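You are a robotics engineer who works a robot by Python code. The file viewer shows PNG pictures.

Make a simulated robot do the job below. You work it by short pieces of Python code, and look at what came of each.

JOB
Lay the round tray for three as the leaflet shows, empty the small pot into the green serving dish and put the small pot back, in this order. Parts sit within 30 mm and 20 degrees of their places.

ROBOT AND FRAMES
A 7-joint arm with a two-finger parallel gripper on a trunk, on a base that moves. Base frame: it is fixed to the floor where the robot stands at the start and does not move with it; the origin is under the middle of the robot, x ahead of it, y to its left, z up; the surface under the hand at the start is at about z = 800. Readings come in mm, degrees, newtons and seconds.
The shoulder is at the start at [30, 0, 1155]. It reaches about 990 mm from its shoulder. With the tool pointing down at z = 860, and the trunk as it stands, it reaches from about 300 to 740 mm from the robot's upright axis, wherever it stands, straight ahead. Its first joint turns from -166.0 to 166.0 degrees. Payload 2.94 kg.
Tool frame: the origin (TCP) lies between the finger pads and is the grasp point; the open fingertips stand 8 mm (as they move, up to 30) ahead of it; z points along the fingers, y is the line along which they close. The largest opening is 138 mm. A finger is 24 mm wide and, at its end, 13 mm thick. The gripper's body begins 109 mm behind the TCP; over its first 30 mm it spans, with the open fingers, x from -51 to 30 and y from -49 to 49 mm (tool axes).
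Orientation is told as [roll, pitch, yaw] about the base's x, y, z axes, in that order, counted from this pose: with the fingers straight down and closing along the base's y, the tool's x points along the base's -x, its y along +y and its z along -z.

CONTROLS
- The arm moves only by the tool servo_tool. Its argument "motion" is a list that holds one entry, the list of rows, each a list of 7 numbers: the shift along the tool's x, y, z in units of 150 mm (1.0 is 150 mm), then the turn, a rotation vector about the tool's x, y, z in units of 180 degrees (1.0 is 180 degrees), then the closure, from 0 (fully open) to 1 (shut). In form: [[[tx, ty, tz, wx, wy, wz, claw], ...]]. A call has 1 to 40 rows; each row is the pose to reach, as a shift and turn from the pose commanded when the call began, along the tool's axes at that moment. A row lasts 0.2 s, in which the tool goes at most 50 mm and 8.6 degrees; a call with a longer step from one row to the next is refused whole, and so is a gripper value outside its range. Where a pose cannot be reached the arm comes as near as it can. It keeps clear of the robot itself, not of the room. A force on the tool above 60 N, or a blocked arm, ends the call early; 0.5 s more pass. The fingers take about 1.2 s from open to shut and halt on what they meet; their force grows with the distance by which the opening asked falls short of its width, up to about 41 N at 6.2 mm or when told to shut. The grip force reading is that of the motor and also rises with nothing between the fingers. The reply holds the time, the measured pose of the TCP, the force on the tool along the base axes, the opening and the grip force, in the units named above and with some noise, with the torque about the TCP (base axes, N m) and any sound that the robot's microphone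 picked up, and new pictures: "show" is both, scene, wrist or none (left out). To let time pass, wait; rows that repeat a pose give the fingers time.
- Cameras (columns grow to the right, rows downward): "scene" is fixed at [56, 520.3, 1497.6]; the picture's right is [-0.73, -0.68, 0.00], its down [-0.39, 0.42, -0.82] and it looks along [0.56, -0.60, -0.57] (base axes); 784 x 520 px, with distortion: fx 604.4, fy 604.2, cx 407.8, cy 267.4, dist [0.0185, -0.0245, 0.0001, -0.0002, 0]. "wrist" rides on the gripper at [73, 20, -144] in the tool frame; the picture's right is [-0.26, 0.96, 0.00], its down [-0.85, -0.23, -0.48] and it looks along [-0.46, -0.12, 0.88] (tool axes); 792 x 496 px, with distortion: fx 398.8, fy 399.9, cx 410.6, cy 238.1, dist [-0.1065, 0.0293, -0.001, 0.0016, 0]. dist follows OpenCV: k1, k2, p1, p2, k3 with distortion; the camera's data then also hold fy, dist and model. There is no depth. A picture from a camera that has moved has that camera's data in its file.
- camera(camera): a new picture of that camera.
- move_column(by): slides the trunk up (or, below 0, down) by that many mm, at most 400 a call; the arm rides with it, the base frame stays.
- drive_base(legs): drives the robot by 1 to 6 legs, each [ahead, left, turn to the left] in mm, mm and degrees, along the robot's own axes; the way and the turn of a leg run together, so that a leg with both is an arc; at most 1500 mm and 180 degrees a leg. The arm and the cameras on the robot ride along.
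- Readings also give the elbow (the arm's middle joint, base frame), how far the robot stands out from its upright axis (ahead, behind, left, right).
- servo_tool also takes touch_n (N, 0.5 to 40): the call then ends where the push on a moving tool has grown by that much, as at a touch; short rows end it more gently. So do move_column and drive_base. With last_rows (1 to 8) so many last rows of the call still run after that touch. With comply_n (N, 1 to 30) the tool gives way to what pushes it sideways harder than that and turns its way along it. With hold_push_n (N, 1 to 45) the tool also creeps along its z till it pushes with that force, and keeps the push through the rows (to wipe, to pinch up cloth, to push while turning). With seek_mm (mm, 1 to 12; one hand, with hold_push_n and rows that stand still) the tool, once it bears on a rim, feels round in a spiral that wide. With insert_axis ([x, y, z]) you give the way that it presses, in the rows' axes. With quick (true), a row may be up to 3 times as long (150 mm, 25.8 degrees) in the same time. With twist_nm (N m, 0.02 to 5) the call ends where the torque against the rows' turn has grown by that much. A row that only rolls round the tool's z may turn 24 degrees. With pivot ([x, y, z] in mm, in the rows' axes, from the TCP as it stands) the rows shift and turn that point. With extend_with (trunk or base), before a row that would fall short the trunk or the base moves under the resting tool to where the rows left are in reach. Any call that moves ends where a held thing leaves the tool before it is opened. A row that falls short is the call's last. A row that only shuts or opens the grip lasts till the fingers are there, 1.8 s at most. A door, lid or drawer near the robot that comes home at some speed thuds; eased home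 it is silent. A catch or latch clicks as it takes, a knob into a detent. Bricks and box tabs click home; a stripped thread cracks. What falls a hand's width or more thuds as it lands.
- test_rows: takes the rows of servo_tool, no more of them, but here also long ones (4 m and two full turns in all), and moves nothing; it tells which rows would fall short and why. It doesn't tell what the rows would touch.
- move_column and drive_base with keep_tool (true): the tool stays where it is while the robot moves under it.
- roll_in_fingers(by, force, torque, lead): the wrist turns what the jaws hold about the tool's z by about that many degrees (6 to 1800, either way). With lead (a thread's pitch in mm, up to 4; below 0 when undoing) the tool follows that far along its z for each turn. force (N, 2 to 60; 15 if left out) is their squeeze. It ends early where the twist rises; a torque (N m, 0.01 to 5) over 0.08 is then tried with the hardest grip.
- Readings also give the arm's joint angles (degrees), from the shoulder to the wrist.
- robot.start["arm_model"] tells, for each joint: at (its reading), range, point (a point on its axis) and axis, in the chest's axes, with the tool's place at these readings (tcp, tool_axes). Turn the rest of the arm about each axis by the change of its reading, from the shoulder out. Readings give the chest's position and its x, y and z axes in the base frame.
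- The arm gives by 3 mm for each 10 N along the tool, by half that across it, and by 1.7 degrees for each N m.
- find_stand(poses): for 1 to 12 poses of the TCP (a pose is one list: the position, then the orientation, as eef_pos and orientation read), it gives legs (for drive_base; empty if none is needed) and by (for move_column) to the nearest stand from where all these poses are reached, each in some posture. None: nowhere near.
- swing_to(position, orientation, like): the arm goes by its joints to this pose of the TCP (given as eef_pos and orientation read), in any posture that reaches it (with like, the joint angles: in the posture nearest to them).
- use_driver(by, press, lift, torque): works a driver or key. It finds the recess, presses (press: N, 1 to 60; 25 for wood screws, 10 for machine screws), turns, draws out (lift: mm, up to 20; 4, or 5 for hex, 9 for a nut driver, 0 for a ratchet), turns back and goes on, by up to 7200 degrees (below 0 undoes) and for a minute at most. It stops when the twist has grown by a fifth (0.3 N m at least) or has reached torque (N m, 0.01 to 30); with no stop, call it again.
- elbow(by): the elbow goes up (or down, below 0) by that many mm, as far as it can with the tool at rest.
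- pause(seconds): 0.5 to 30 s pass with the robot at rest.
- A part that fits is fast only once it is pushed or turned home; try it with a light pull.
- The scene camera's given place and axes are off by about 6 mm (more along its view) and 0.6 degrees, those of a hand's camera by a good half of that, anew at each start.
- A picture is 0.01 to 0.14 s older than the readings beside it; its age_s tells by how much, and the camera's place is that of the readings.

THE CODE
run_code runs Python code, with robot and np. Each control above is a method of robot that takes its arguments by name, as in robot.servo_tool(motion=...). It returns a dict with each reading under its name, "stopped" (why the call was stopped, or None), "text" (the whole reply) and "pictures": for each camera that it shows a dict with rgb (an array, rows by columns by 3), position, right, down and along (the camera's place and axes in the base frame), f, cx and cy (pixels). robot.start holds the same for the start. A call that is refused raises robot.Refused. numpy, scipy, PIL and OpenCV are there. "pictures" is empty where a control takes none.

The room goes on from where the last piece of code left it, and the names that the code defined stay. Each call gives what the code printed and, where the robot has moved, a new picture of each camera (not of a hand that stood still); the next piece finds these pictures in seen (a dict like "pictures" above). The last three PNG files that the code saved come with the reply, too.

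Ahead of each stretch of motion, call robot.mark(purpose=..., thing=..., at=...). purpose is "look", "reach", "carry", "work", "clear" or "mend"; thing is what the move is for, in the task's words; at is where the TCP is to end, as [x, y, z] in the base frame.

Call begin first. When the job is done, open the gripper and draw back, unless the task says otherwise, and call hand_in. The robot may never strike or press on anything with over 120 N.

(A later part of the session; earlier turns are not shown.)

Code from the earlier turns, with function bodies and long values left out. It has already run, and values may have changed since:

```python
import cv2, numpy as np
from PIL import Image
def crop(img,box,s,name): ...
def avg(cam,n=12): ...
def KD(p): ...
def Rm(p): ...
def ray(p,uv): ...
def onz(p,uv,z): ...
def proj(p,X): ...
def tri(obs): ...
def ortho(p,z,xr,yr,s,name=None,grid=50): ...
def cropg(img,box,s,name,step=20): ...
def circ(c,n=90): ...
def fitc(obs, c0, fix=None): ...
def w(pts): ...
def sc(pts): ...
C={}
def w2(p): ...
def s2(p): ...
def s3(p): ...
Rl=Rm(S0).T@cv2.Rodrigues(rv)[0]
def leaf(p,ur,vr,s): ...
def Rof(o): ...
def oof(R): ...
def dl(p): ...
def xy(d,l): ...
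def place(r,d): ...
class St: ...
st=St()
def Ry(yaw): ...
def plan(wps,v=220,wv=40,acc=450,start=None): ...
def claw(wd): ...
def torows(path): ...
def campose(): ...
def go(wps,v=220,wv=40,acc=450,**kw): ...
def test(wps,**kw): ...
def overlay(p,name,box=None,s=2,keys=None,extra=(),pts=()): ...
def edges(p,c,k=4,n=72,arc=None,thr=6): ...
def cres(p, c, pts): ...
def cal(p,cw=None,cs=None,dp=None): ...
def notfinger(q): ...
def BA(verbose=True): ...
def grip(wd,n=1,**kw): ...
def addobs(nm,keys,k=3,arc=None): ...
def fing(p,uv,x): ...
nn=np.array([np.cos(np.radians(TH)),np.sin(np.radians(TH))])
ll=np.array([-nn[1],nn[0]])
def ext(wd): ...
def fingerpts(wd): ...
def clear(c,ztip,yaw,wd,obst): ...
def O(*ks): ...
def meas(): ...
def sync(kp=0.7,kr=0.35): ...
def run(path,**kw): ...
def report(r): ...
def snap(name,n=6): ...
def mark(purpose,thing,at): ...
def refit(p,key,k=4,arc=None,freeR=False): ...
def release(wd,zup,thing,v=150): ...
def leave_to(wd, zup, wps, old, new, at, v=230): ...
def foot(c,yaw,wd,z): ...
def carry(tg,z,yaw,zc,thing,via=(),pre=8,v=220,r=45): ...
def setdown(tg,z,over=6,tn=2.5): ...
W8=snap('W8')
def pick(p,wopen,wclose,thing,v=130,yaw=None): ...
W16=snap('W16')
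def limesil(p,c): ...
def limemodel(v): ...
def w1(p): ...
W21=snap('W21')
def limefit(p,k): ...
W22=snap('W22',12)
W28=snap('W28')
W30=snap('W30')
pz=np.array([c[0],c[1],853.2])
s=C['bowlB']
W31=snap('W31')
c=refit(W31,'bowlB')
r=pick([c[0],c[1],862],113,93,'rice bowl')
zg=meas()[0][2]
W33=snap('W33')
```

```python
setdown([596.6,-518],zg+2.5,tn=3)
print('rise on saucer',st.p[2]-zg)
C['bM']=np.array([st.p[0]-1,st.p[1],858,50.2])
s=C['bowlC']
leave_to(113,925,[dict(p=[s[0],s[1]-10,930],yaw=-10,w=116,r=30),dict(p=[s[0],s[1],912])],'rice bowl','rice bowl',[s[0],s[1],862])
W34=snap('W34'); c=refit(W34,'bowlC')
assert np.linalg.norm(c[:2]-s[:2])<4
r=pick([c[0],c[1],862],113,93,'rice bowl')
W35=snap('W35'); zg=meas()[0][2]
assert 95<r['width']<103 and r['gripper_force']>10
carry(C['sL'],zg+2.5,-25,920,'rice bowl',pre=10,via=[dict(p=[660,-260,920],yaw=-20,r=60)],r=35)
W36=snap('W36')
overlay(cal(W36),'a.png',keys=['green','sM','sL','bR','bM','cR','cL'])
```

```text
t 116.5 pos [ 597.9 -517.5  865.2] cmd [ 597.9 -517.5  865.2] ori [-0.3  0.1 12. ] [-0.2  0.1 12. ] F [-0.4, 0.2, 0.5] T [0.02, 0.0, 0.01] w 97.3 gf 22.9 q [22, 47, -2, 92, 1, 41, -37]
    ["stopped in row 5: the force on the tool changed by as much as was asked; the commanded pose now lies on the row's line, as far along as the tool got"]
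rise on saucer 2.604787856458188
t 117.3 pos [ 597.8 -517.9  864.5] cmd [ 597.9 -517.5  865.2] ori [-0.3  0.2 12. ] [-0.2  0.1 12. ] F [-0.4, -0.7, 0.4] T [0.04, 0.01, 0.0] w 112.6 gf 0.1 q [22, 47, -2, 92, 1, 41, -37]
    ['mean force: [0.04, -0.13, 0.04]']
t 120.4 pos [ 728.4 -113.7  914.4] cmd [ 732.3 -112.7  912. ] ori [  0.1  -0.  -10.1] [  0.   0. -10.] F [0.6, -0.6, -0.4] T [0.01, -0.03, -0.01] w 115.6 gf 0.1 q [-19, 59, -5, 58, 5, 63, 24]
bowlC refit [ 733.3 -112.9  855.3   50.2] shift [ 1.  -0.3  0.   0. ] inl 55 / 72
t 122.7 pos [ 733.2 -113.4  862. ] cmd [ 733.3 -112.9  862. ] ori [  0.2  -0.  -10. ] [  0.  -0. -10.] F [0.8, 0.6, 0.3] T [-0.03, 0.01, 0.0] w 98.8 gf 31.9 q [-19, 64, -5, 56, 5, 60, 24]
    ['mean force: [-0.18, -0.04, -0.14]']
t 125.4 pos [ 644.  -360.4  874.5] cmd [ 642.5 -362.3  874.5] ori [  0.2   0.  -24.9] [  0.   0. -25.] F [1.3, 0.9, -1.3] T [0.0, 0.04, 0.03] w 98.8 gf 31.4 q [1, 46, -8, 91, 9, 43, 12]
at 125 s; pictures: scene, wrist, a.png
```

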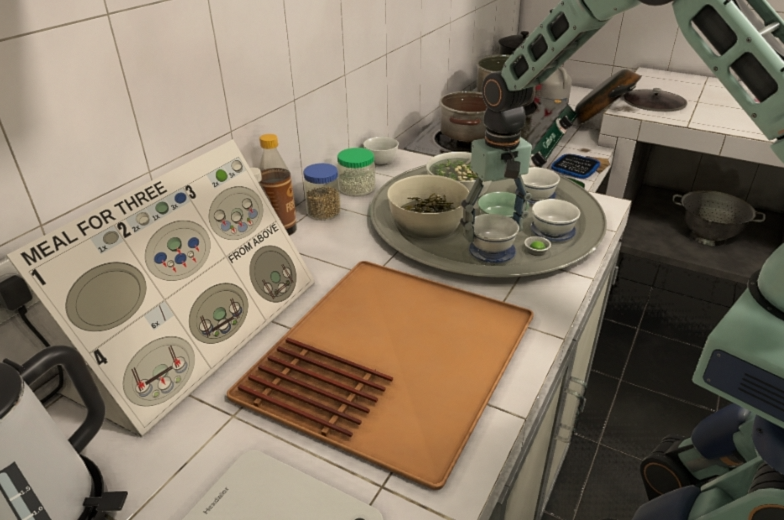

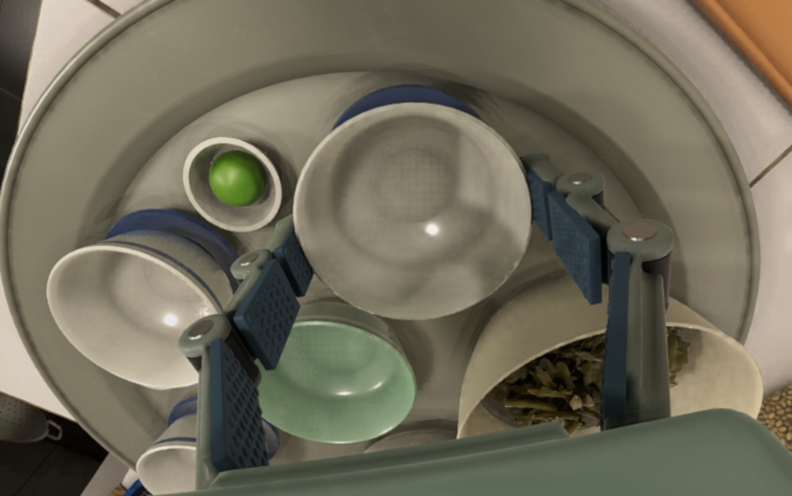

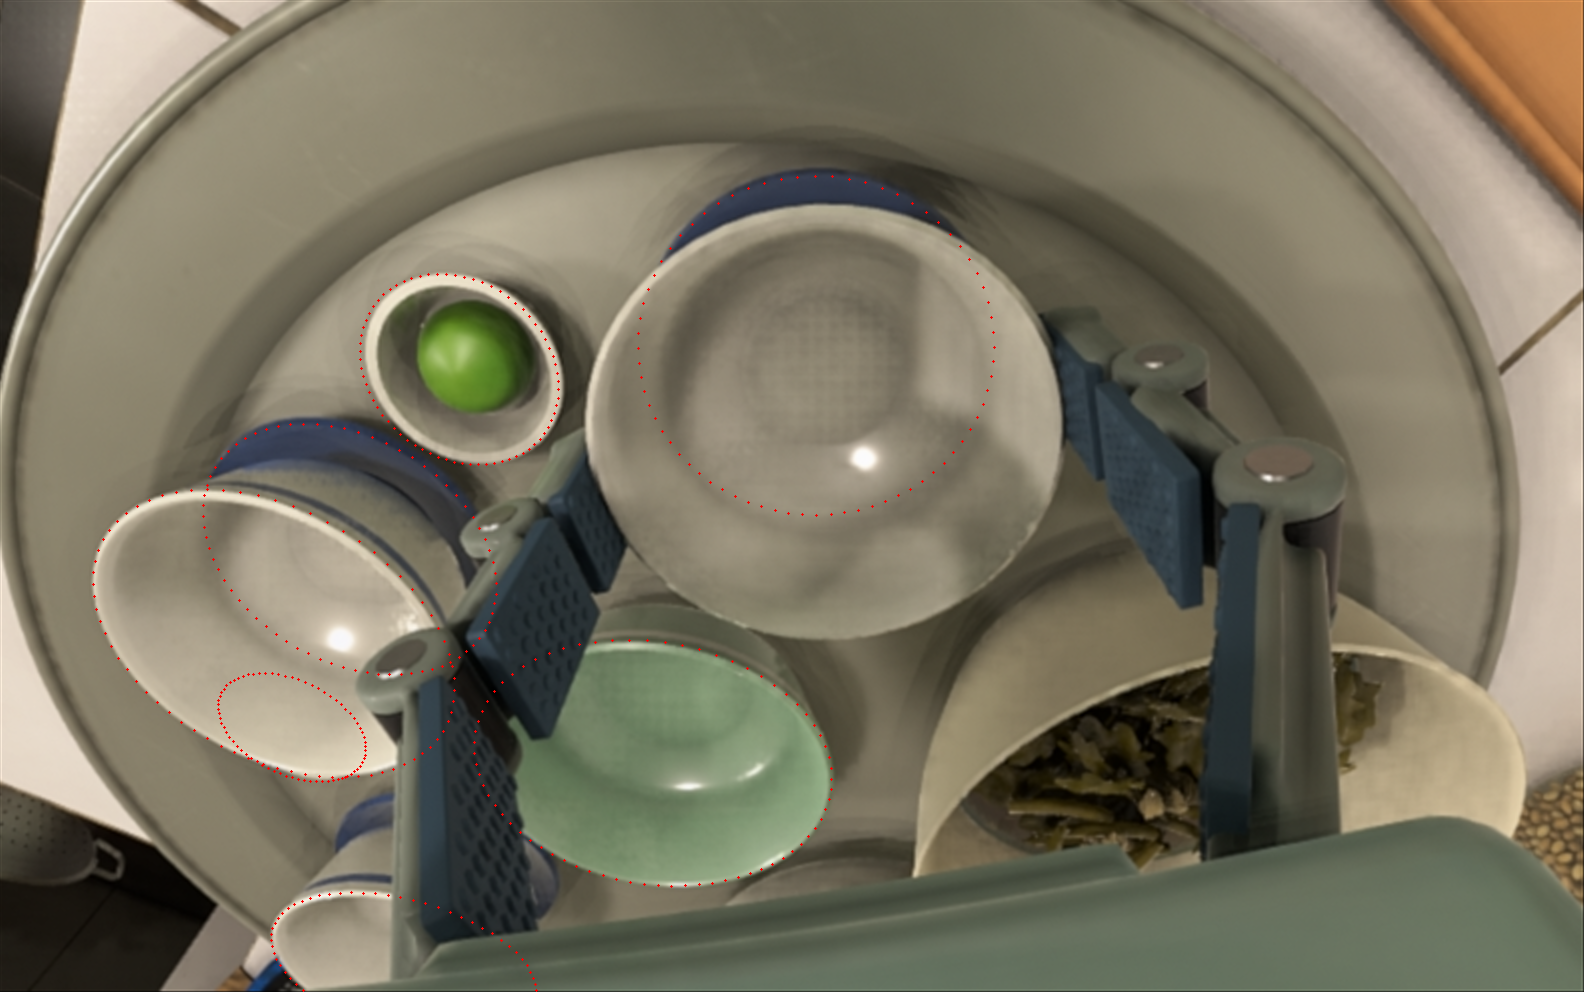

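```python
setdown([642.3,-362],zg+2.5,tn=3)
print('rise on saucer',st.p[2]-zg)
C['bL']=np.array([st.p[0],st.p[1],858,50.2])
def strip(p,z,dr,lr,s):
    Dg,Lg=np.meshgrid(np.arange(*dr,1/s),np.arange(lr[1],lr[0],-1/s))
    X=np.stack([Dg*nn[0]+Lg*ll[0],Dg*nn[1]+Lg*ll[1],np.full_like(Dg,z)],-1)
    uv=proj(cal(p),X).astype(np.float32); im=cv2.remap(p['rgb'],uv[...,0],uv[...,1],cv2.INTER_CUBIC)
    for l in range(int(lr[0]//10+1)*10,lr[1],10):
        im[int((lr[1]-l)*s),::8]=(0,255,255); cv2.putText(im,str(l),(2,int((lr[1]-l)*s)),0,0.4,(255,255,0),1)
    return np.clip(im.astype(float)*1.5,0,255).astype(np.uint8)
Image.fromarray(np.vstack([strip(W22,816,(510,740),(-110,-35),6),strip(W21,816,(510,740),(-110,-35),6)])).save('a.png')
# leaflet plan rectified from the near pictures
def leafimg(p,ur,vr,s):
    U,V=np.meshgrid(np.arange(*ur,1/s),np.arange(*vr,1/s))
    X=tl2+U[...,None]*Rl[:,0]+V[...,None]*Rl[:,1]
    uv=proj(cal(p),X).astype(np.float32)
    return cv2.remap(p['f32'].astype(np.float32),uv[...,0],uv[...,1],cv2.INTER_CUBIC)
corner=tri([(cal(W21),(619,352)),(cal(W22),(678,372)),(cal(W8),(497,319))]); print(corner)
tl2=corner[0]-420*Rl[:,0]-297*Rl[:,1]
LI=leafimg(W21,(290,405),(215,292),12)
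Image.fromarray(np.clip(LI*1.4,0,255).astype(np.uint8)).save('b.png')
```

```text
t 126.9 pos [ 643.7 -363.1  864.2] cmd [ 643.7 -363.1  864.2] ori [  0.2  -0.1 -24.9] [  0.1  -0.  -24.9] F [-0.5, 0.4, 0.8] T [-0.01, -0.04, 0.01] w 98.8 gf 31.8 q [1, 48, -8, 91, 9, 42, 12]
    ["stopped in row 5: the force on the tool changed by as much as was asked; the commanded pose now lies on the row's line, as far along as the tool got"]
rise on saucer 2.123147984493812
(array([825.35231297, -42.68031563, 807.80950839]), [array([-0.8,  0.2]), array([ 2.2, -0.6]), array([-1. , -0.1])])
at 127 s; pictures: scene, wrist, a.png, b.png
```

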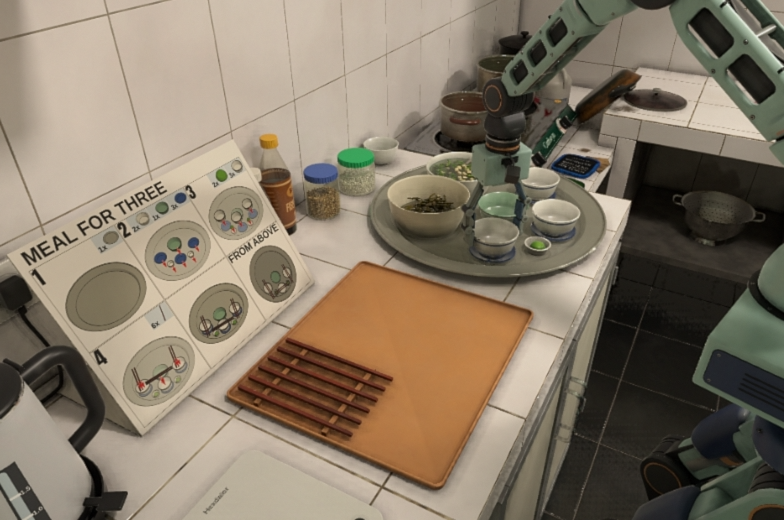

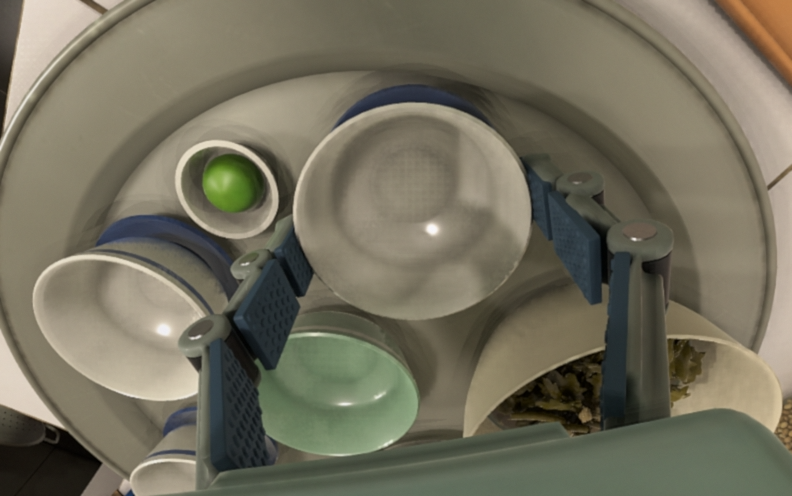

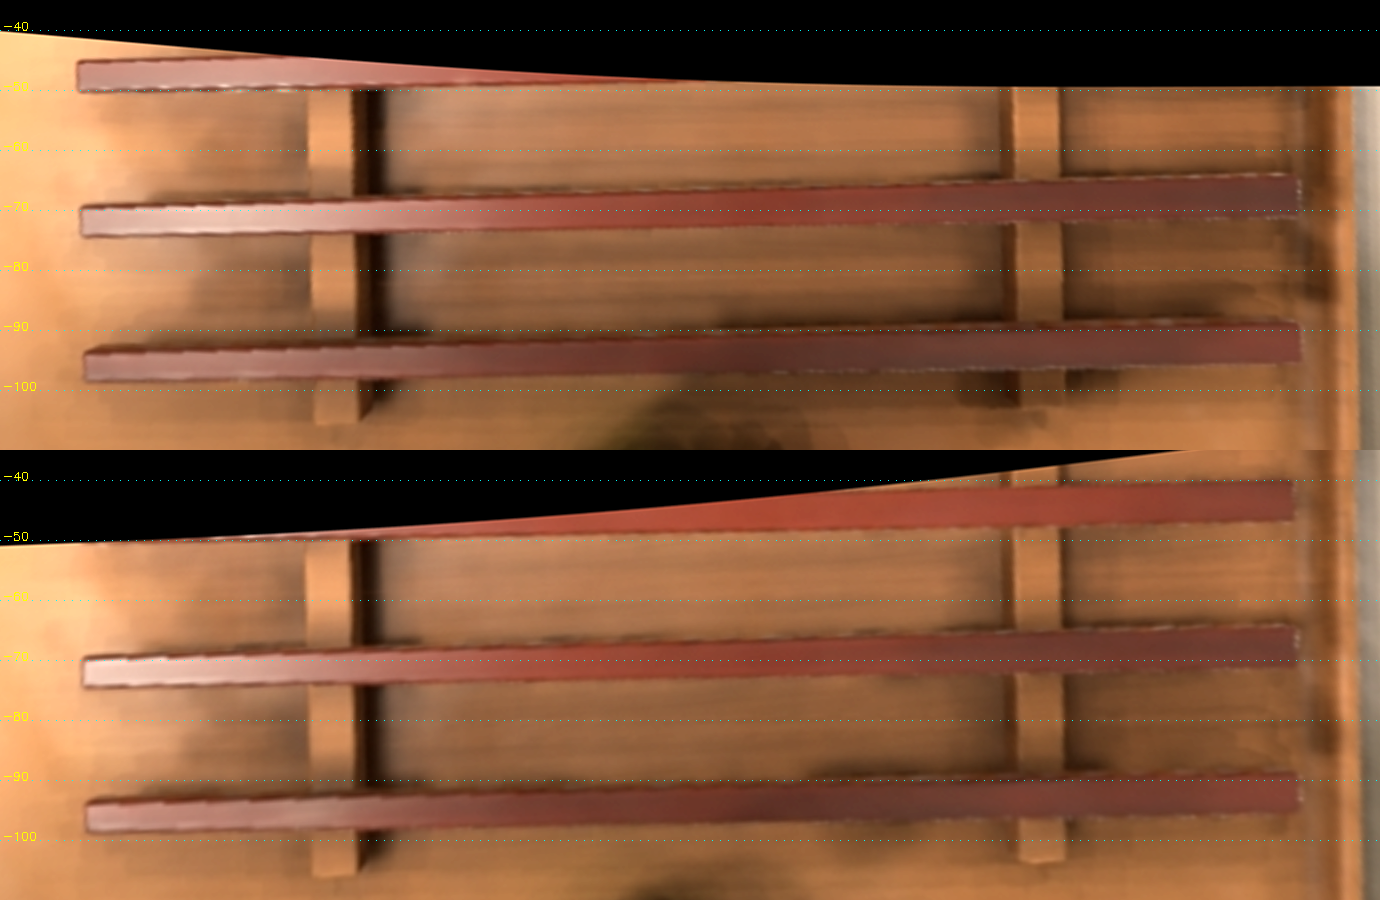

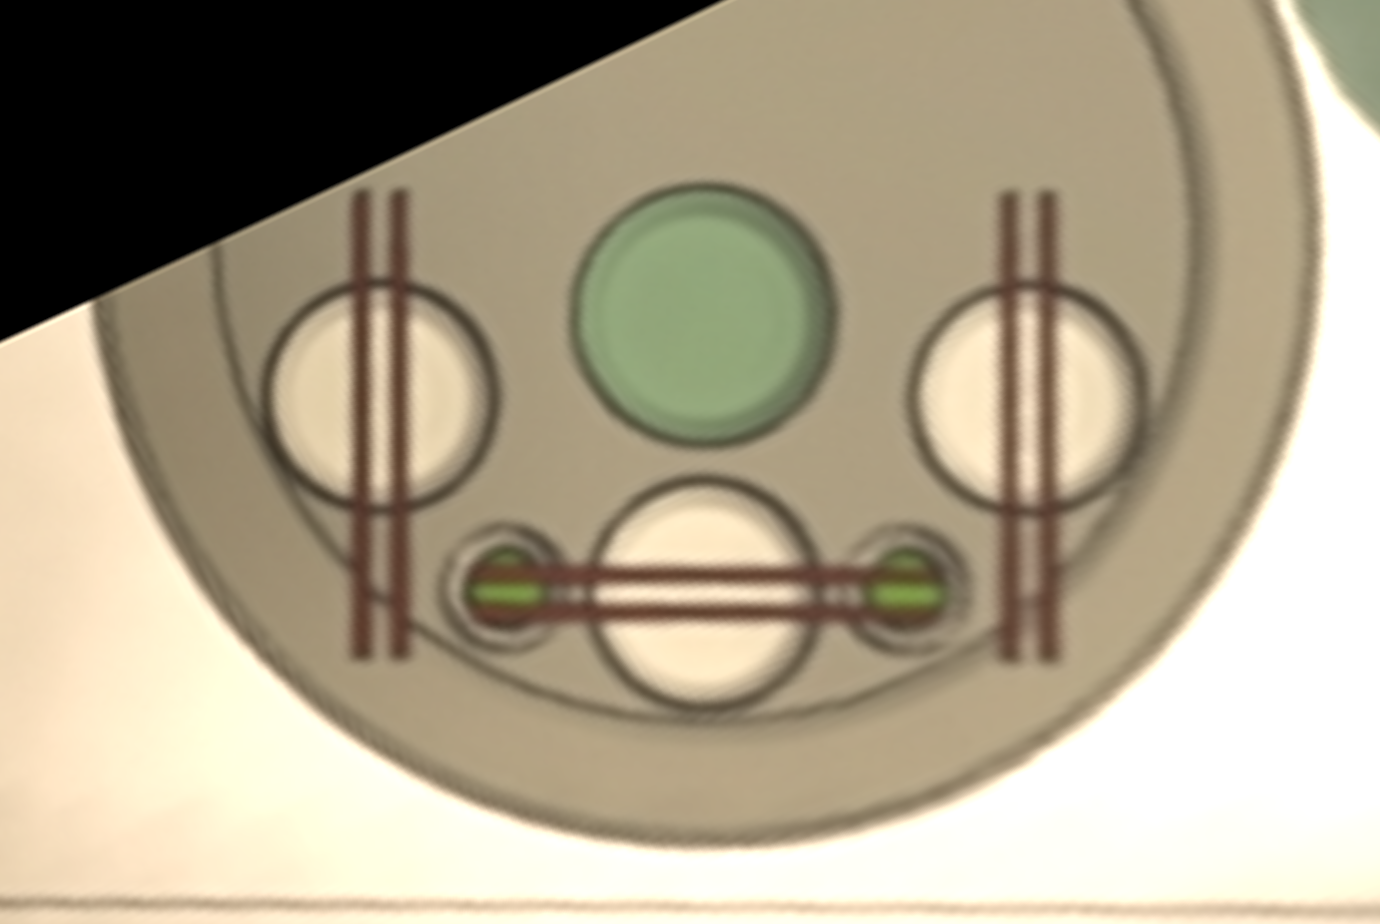

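```python
print(refit(W36,'big',k=5),refit(W16,'big',k=6))
SD=np.radians(16.15); sdir=np.array([np.cos(SD),np.sin(SD)]); sper=np.array([-sdir[1],sdir[0]])
S1=xy(625,-69.5)   # middle of the second stick
def stickc(i): return S1+(i-1)*24*sper
pc=0.5*(stickc(0)+stickc(1))
leave_to(113,925,[dict(p=[pc[0],pc[1]-10,925],yaw=16.15,w=37,r=45),dict(p=[pc[0],pc[1],859],v=150)],'rice bowl','chopsticks',[pc[0],pc[1],839])
W37=snap('W37')
def toolstrip(p,z,name,s=7,xr=(-110,110),yr=(-60,70),wd=None):
    # top view in the hand's own axes, centred under the TCP
    ex=-p['Rt'][:2,0]/np.linalg.norm(p['Rt'][:2,0]); ey=np.array([-ex[1],ex[0]])
    A,B=np.meshgrid(np.arange(*xr,1/s),np.arange(yr[1],yr[0],-1/s))
    X=np.stack([p['tcp'][0]+A*ex[0]+B*ey[0],p['tcp'][1]+A*ex[1]+B*ey[1],np.full_like(A,z)],-1)
    uv=proj(cal(p),X).astype(np.float32); im=np.clip(cv2.remap(p['rgb'],uv[...,0],uv[...,1],cv2.INTER_CUBIC)*1.5,0,255).astype(np.uint8)
    for l in range(int(yr[0]//10+1)*10,yr[1],10):
        im[int((yr[1]-l)*s),::8]=(0,255,255); cv2.putText(im,str(l),(2,int((yr[1]-l)*s)),0,0.4,(255,255,0),1)
    for a in range(-100,101,50):
        if xr[0]<a<xr[1]: im[::8,int((a-xr[0])*s)]=(0,255,255)
    if wd:
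        for sg in(-1,1): cv2.rectangle(im,(int((-12-xr[0])*s),int((yr[1]-sg*wd/2)*s)),(int((12-xr[0])*s),int((yr[1]-sg*(wd/2+13))*s)),(255,0,255),1)
    Image.fromarray(im).save(name)
toolstrip(W37,816,'a.png',wd=st.last['width'])
```

```text
big refit [ 819.6 -359.1  878.9   88. ] shift [ 3.2 -0.   0.   0. ] inl 13 / 27
big refit [ 820.2 -358.1  878.9   88. ] shift [3.8 0.9 0.  0. ] inl 14 / 14
[ 819.6346941  -359.05508457  878.90570522   88.02466095] [ 820.18627094 -358.10028326  878.90570522   88.02466095]
t 127.5 pos [ 643.7 -363.1  864.2] cmd [ 643.7 -363.1  864.2] ori [  0.2  -0.1 -24.9] [  0.1  -0.  -24.9] F [0.0, -0.6, -0.4] T [0.04, -0.02, -0.01] w 112.9 gf 0.0 q [1, 48, -8, 91, 9, 42, 12]
    ['mean force: [0.1, -0.02, 0.36]']
t 130.9 pos [625.6  83.4 857.8] cmd [625.   83.1 859. ] ori [-0.2 -0.  15.9] [ 0.   0.  16.2] F [0.3, 1.2, -0.9] T [-0.01, 0.0, 0.0] w 36.9 gf 0.0 q [-35, 63, 2, 60, -2, 57, 21]
at 131 s; pictures: scene, wrist, a.png
```

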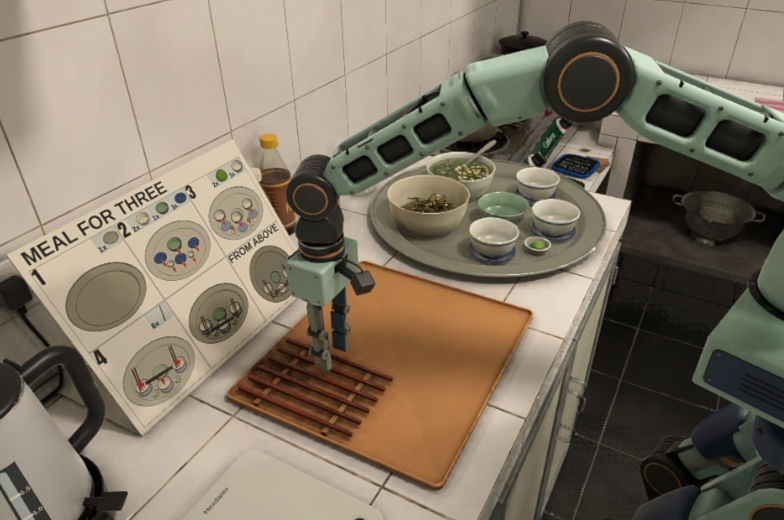

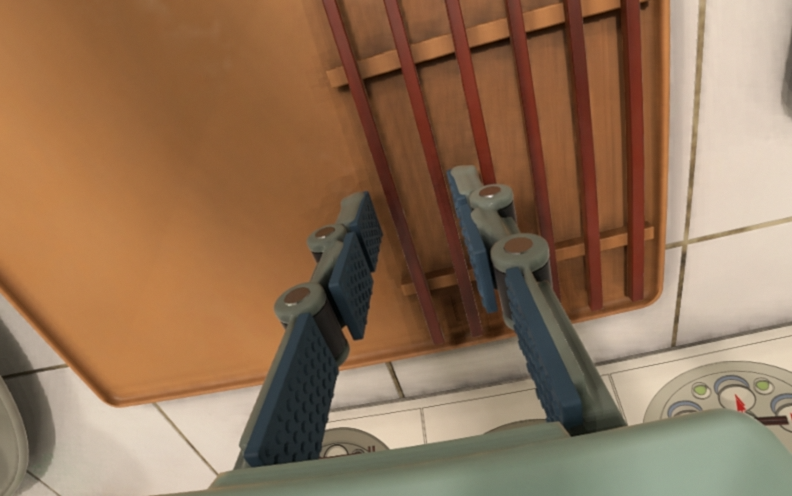

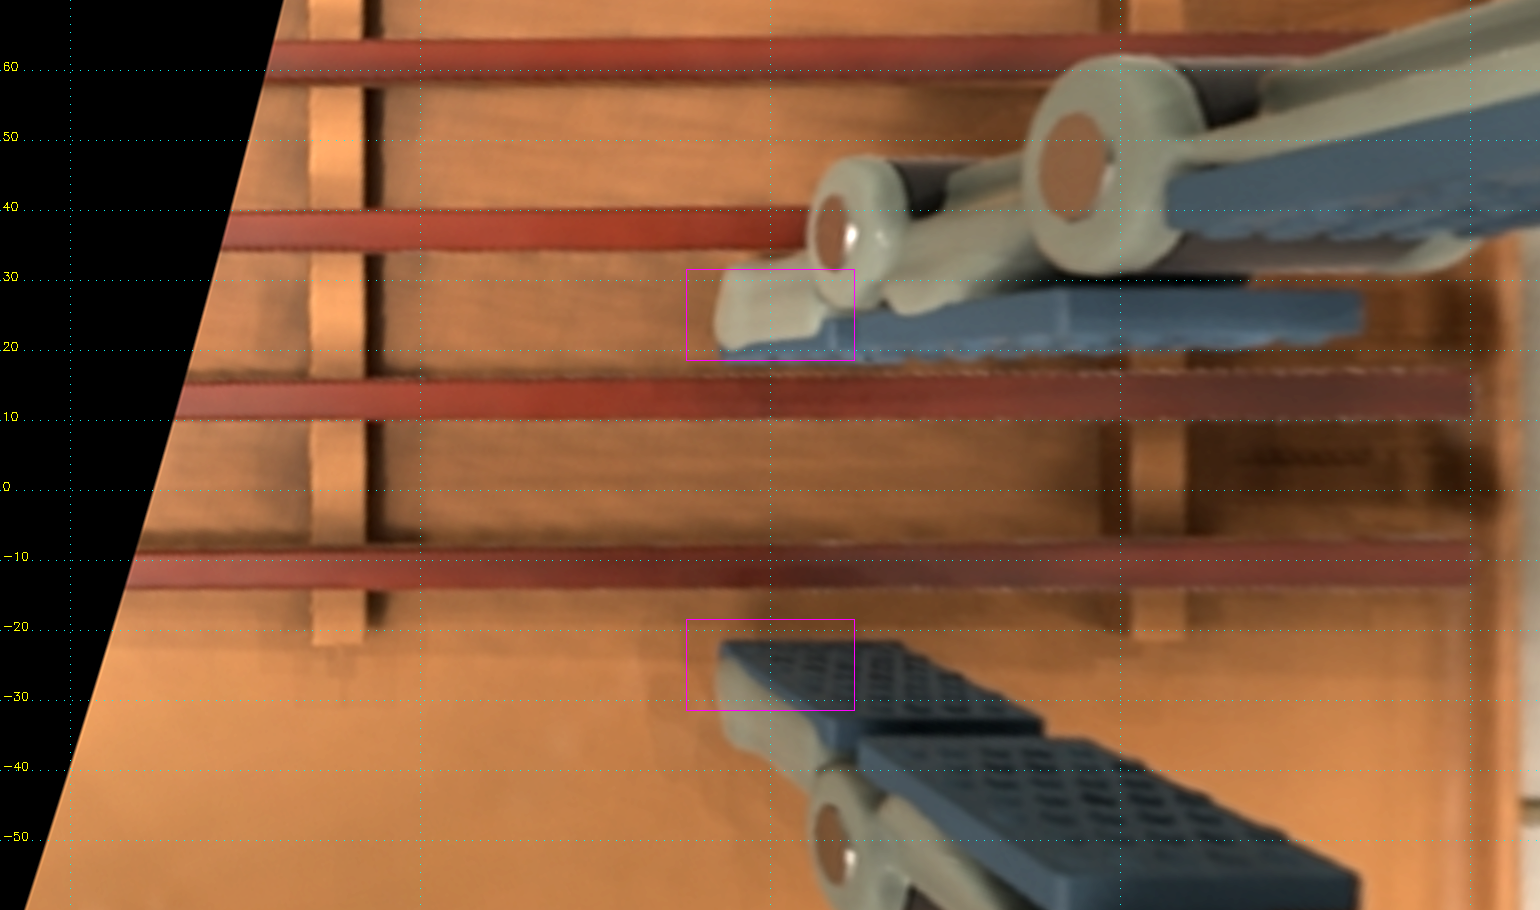

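```python
def pickpair(dy,z=839,wc=9.5,dx=0):
    pm,_=meas(); tgt=np.array([*(pm[:2]+dy*sper+dx*sdir),z]); st.p=pm.copy()
    mark('reach','chopsticks',tgt)
    r=go([dict(p=[tgt[0],tgt[1],st.p[2]-5],r=2),dict(p=tgt)],v=24,touch_n=2.5)
    return r
r=pickpair(0.5)
assert not r['stopped']
r=run([(st.p,st.R,26.),(st.p,st.R,17.),(st.p,st.R,9.5),(st.p,st.R,9.5)])
W38=snap('W38'); zg=meas()[0][2]
toolstrip(W38,816,'a.png',wd=st.last['width'])
```

```text
t 132.2 pos [625.3  84.6 838.6] cmd [625.4  83.9 839. ] ori [-0.2 -0.  15.9] [-0.1 -0.  16.1] F [-0.9, -0.7, 0.3] T [0.01, 0.02, 0.01] w 36.9 gf 0.0 q [-36, 65, 2, 60, -2, 56, 22]
t 133.8 pos [625.3  84.5 839. ] cmd [625.3  84.4 838.7] ori [-0.2 -0.  15.9] [-0.1 -0.  16. ] F [0.0, -0.2, -0.5] T [0.0, -0.02, -0.02] w 12.9 gf 9.7 q [-36, 65, 2, 60, -2, 56, 22]
    ['mean force: [-0.2, -0.08, -0.25]']
at 134 s; pictures: scene, wrist, a.png
```

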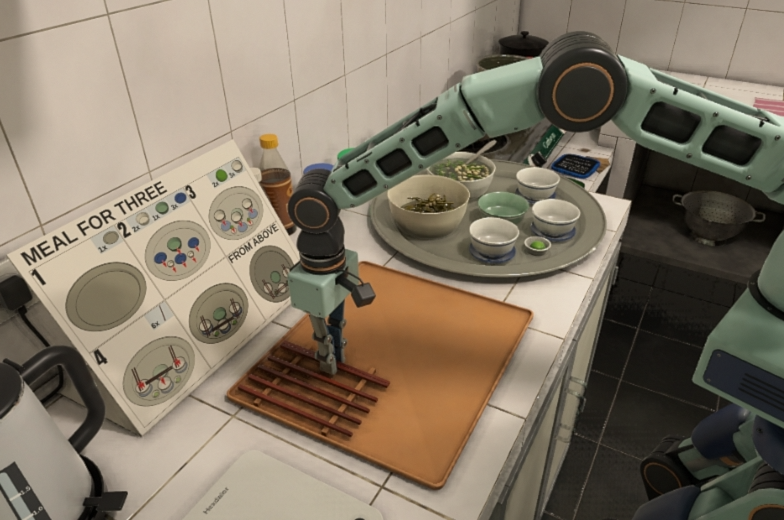

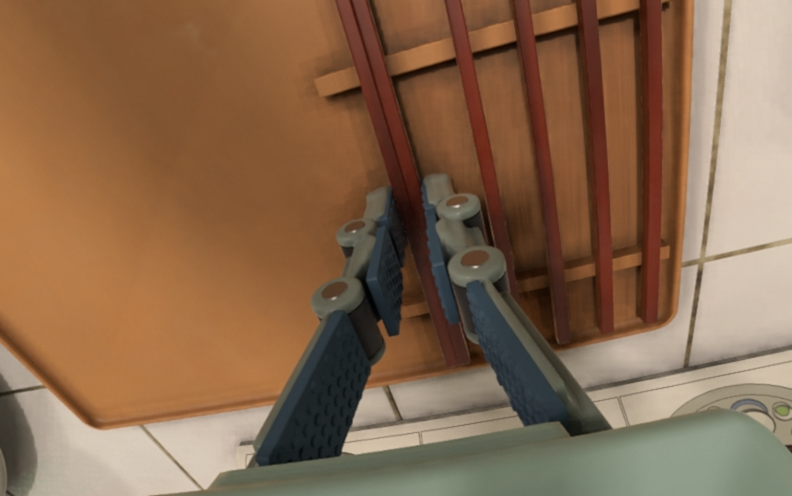

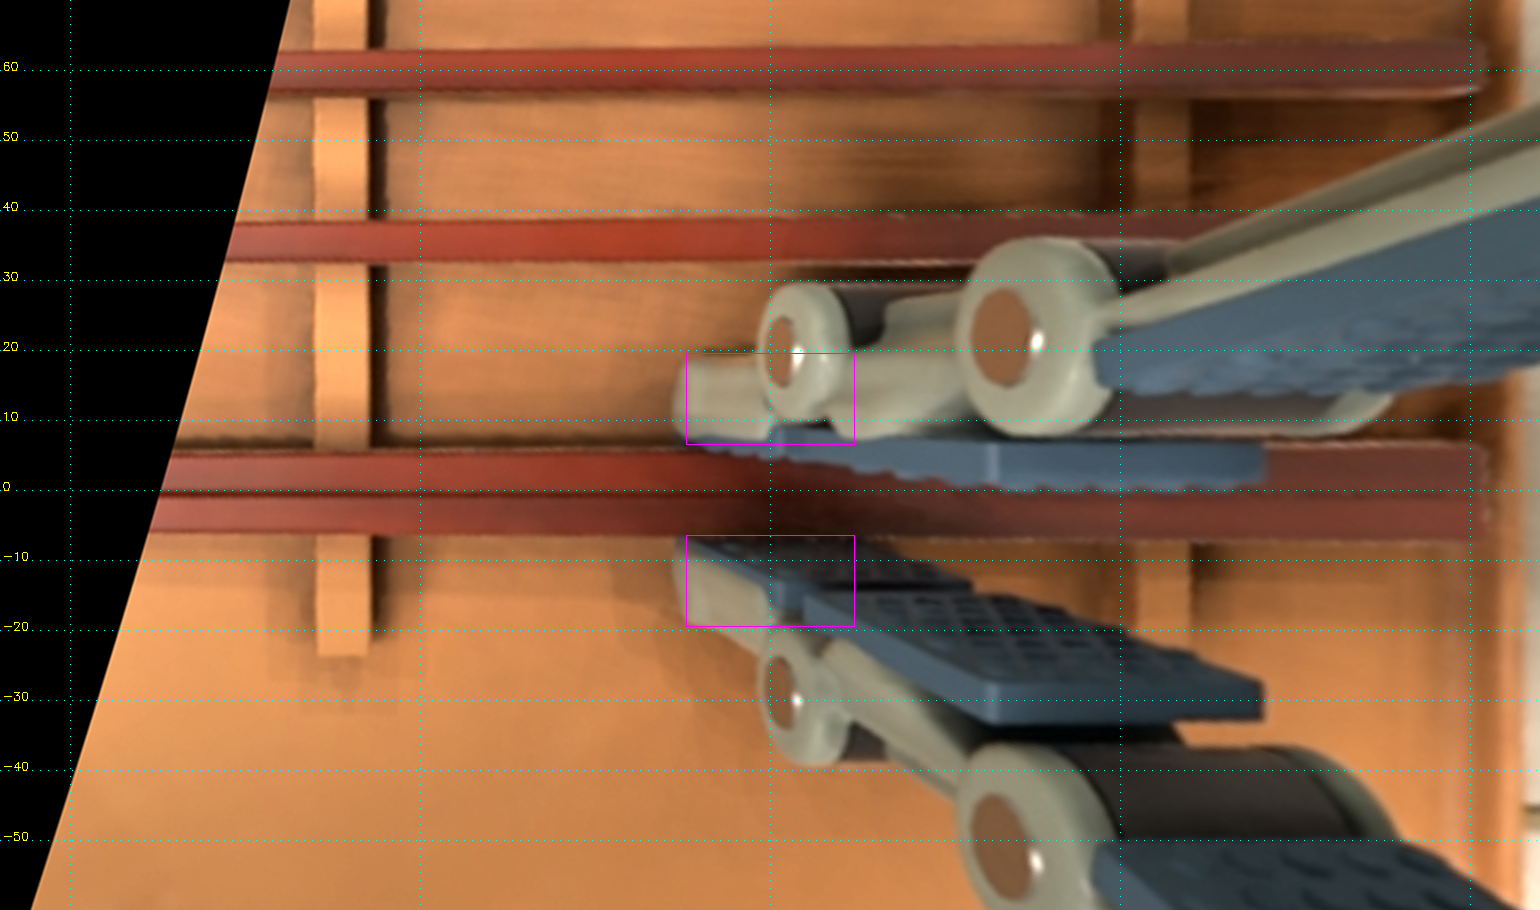

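```python
tg=C['bL'][:2]+xy(-19,0)
carry(tg,zg+49,15,935,'chopsticks',pre=8,v=200)
W39=snap('W39')
toolstrip(W39,873,'a.png',wd=st.last['width'],xr=(-110,130),s=6)
```

```text
t 137.7 pos [ 625.7 -366.4  895.3] cmd [ 625.4 -368.   896. ] ori [ 0.2  0.1 15.1] [ 0.  0. 15.] F [0.3, -0.4, -1.4] T [0.02, -0.02, -0.02] w 12.9 gf 10.0 q [8, 42, 1, 95, -1, 43, -22]
at 138 s; pictures: scene, wrist, a.png
```

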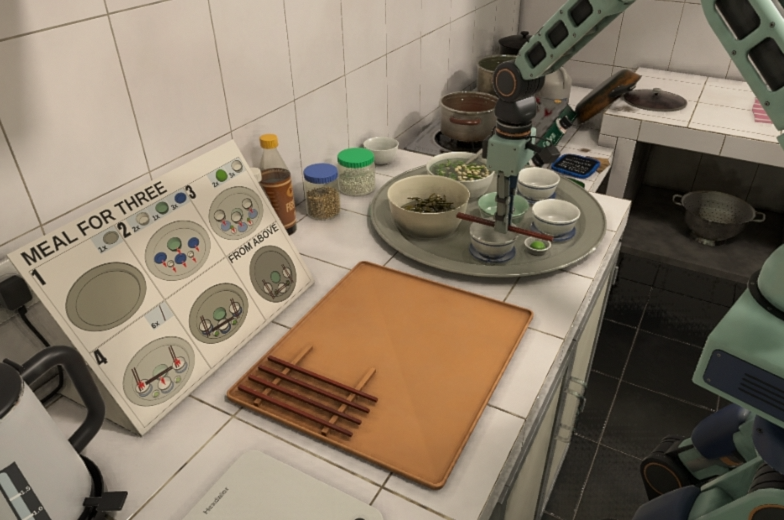

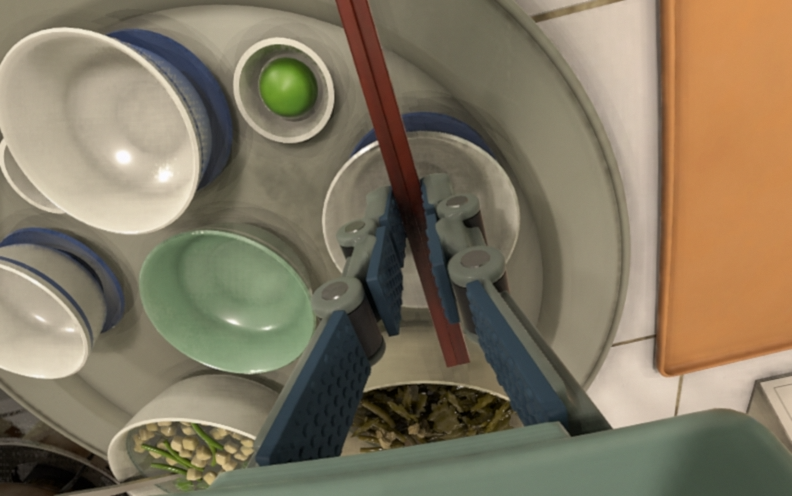

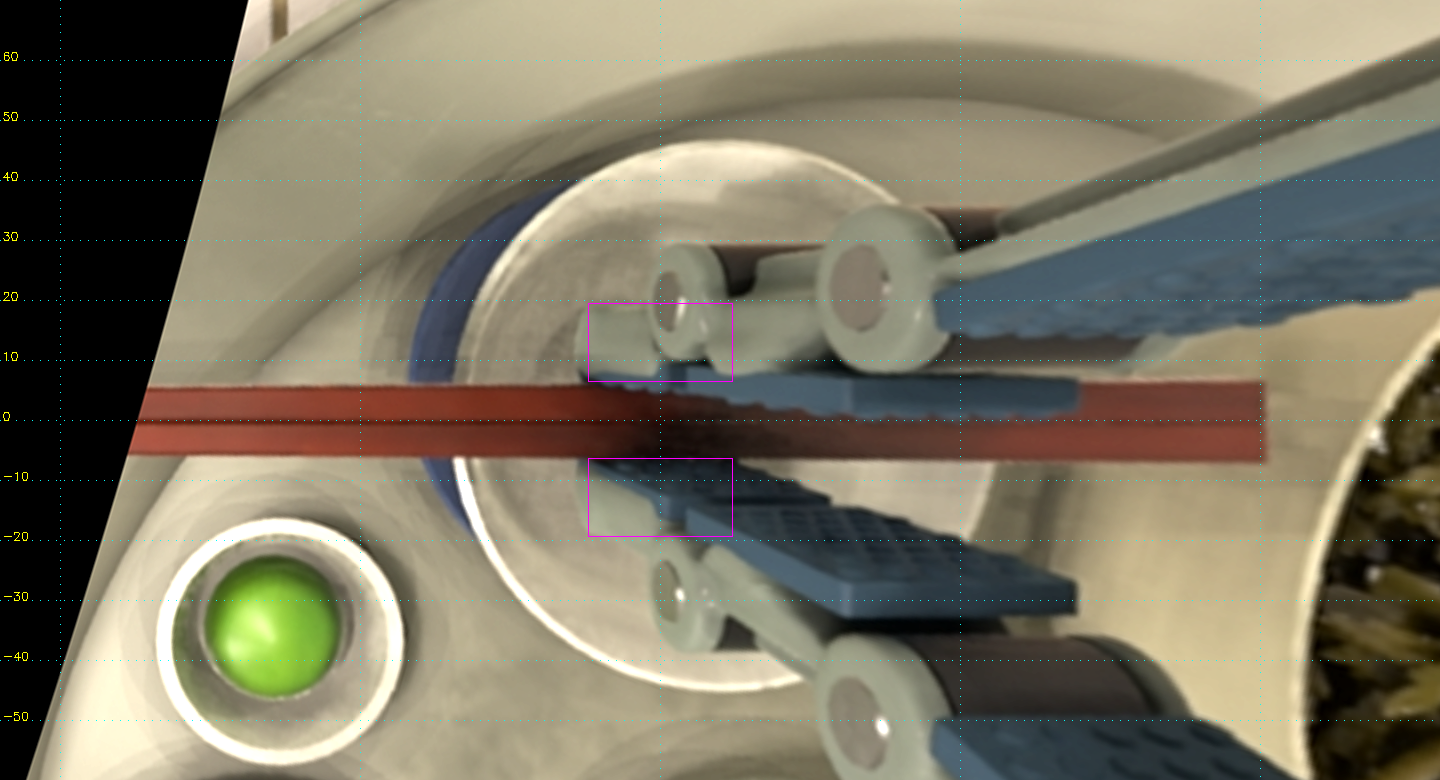

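```python
setdown(tg,zg+49,over=4,tn=1.5)
print('rise',st.p[2]-zg)
pc=0.5*(stickc(2)+stickc(3))+1.2*sper
mark('clear','chopsticks',st.p); grip(26)
W40=snap('W40')
mark('reach','chopsticks',[pc[0],pc[1],839])
go([dict(p=[st.p[0],st.p[1],935],r=30,v=150),dict(p=[pc[0],pc[1]-10,925],yaw=16.3,w=37,r=45),dict(p=[pc[0],pc[1],859],v=150)],v=230)
W41=snap('W41')
toolstrip(W41,816,'a.png',wd=st.last['width'])
Image.fromarray(W40['rgb']).save('b.png')
```

```text
t 139.1 pos [ 625.2 -369.   884.9] cmd [ 625.2 -369.   884.9] ori [ 0.2  0.  15. ] [ 0.1  0.  15. ] F [-0.3, 0.1, 1.5] T [0.03, -0.04, -0.01] w 12.9 gf 9.4 q [8, 43, 1, 95, -1, 42, -22]
    ["stopped in row 3: the force on the tool changed by as much as was asked; the commanded pose now lies on the row's line, as far along as the tool got"]
rise 45.86094586579793
t 139.7 pos [ 625.2 -369.1  884.9] cmd [ 625.2 -369.   884.9] ori [ 0.2 -0.  15. ] [ 0.1  0.  15. ] F [-0.5, 0.9, -0.9] T [-0.01, -0.03, -0.01] w 26.1 gf 0.0 q [8, 43, 1, 95, -1, 42, -22]
    ['mean force: [-0.24, -0.11, -0.03]']
t 143.3 pos [609.7 130.3 859. ] cmd [611.3 130.4 859. ] ori [ 0.   0.4 16.3] [ 0.   0.  16.3] F [-1.0, -0.4, 0.3] T [-0.03, 0.01, -0.03] w 36.7 gf 0.1 q [-39, 66, 3, 52, -3, 62, 25]
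at 143 s; pictures: scene, wrist, a.png, b.png
```

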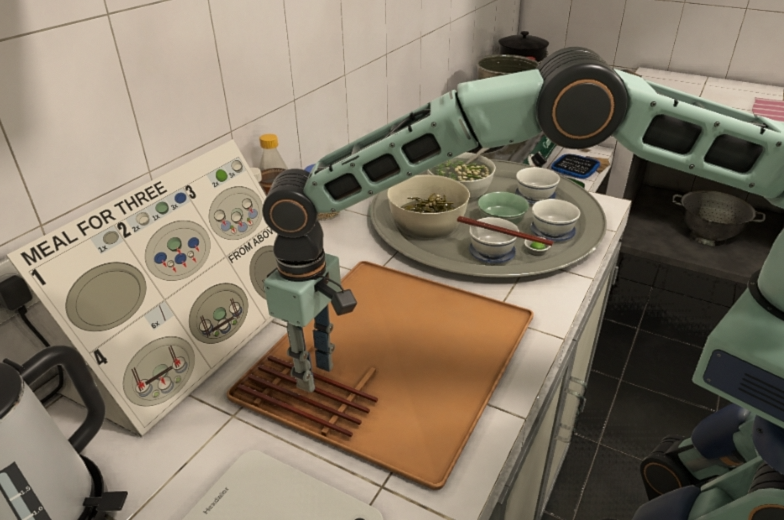

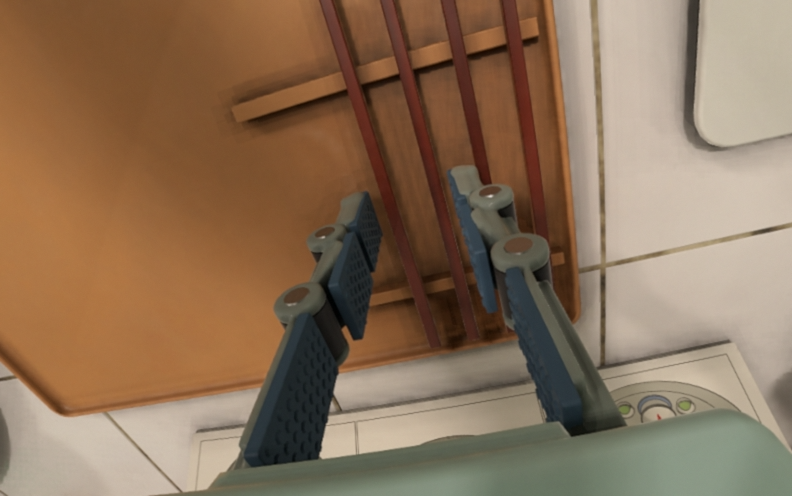

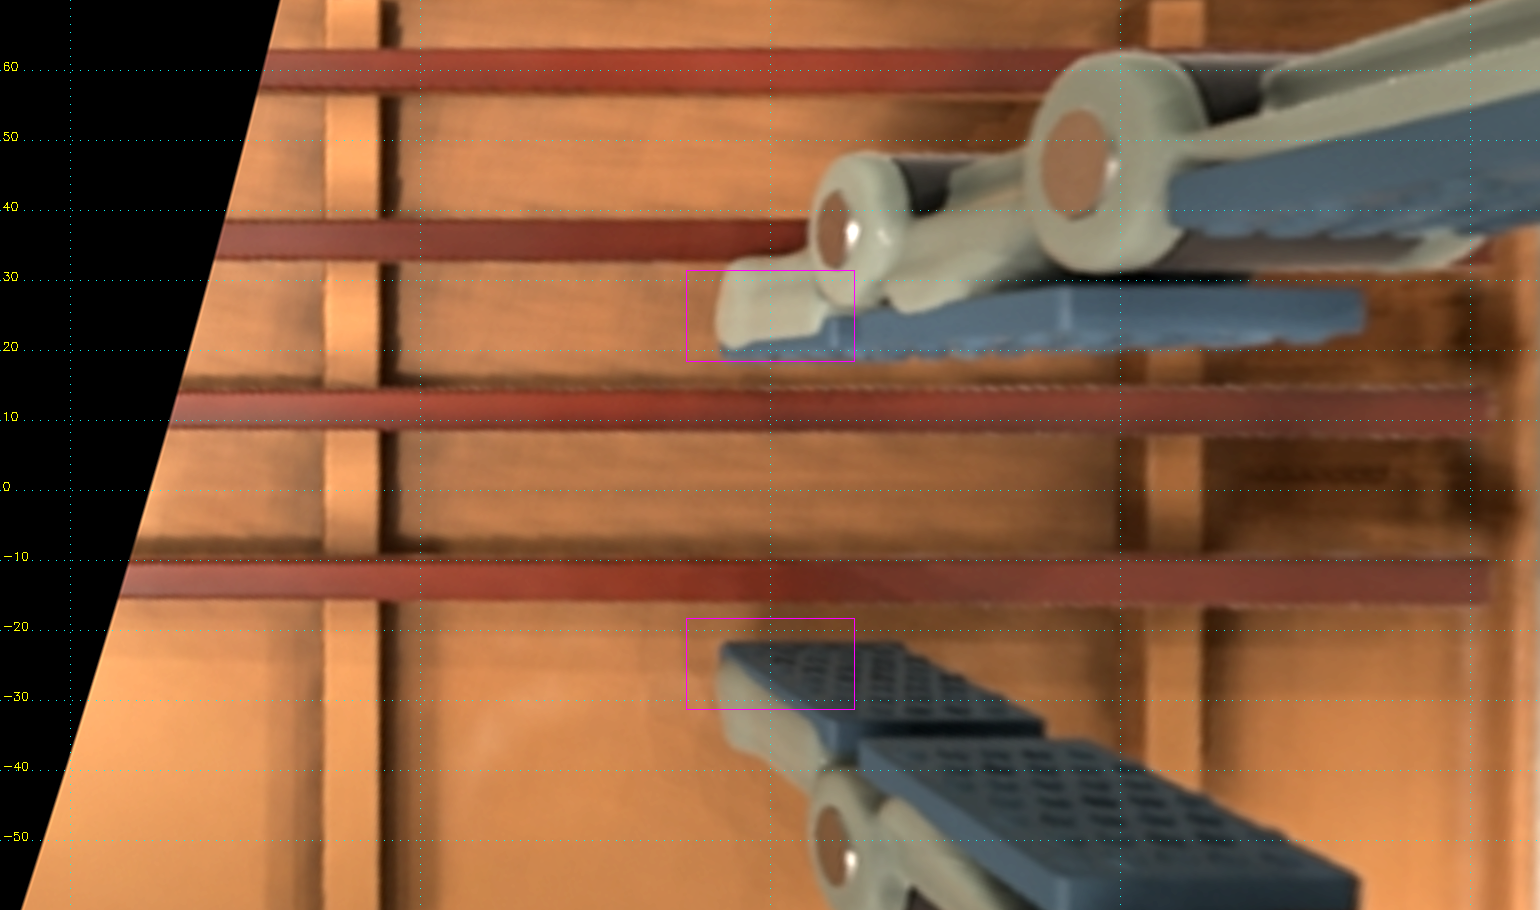

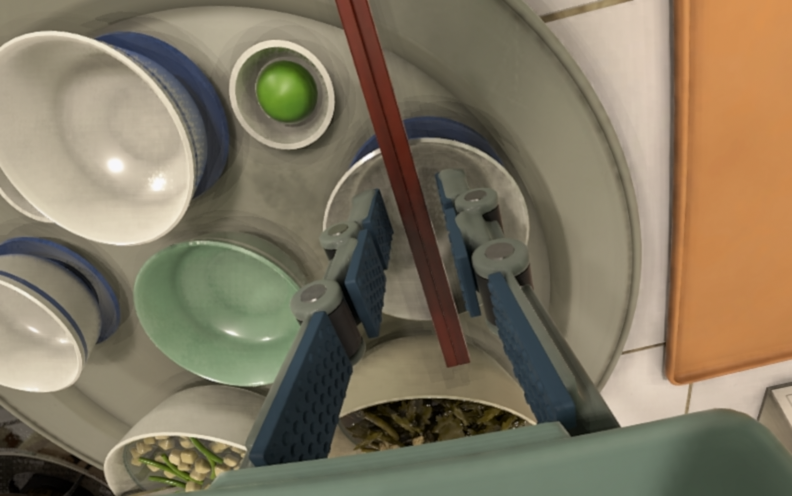

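```python
r=pickpair(-1.4,dx=2)
assert not r['stopped']
r=run([(st.p,st.R,26.),(st.p,st.R,17.),(st.p,st.R,9.5),(st.p,st.R,9.5)])
W42=snap('W42'); zg=meas()[0][2]
toolstrip(W42,816,'a.png',wd=st.last['width'],s=5)
assert 11.5<r['width']<15 and r['gripper_force']>5
tg=C['bM'][:2]+xy(0,0)
carry(tg,zg+46.5,-75,938,'chopsticks',pre=8,v=200)
W43=snap('W43')
toolstrip(W43,870,'b.png',wd=st.last['width'],xr=(-110,130),s=5)
```

```text
t 144.6 pos [611.5 128.8 839.4] cmd [612.  129.5 839. ] ori [ 0.   0.3 16.4] [ 0.   0.1 16.3] F [-0.6, -0.6, -0.1] T [0.0, 0.02, 0.0] w 36.7 gf 0.0 q [-39, 68, 3, 52, -3, 60, 25]
t 146.2 pos [612.5 129.7 838. ] cmd [611.7 129.  839.3] ori [ 0.1  0.3 16.3] [ 0.   0.2 16.3] F [-0.1, 0.4, 0.5] T [-0.02, -0.03, -0.02] w 12.7 gf 9.2 q [-39, 69, 3, 51, -3, 60, 25]
    ['mean force: [0.07, 0.0, -0.09]']
t 151.0 pos [ 597.1 -517.9  893.6] cmd [ 596.9 -517.5  892.5] ori [  0.4  -0.2 -74.8] [  0.   0. -75.] F [0.5, 0.7, 0.4] T [0.02, 0.0, -0.03] w 12.7 gf 8.8 q [11, 45, -19, 92, 19, 45, 37]
at 151 s; pictures: scene, wrist, a.png, b.png
```

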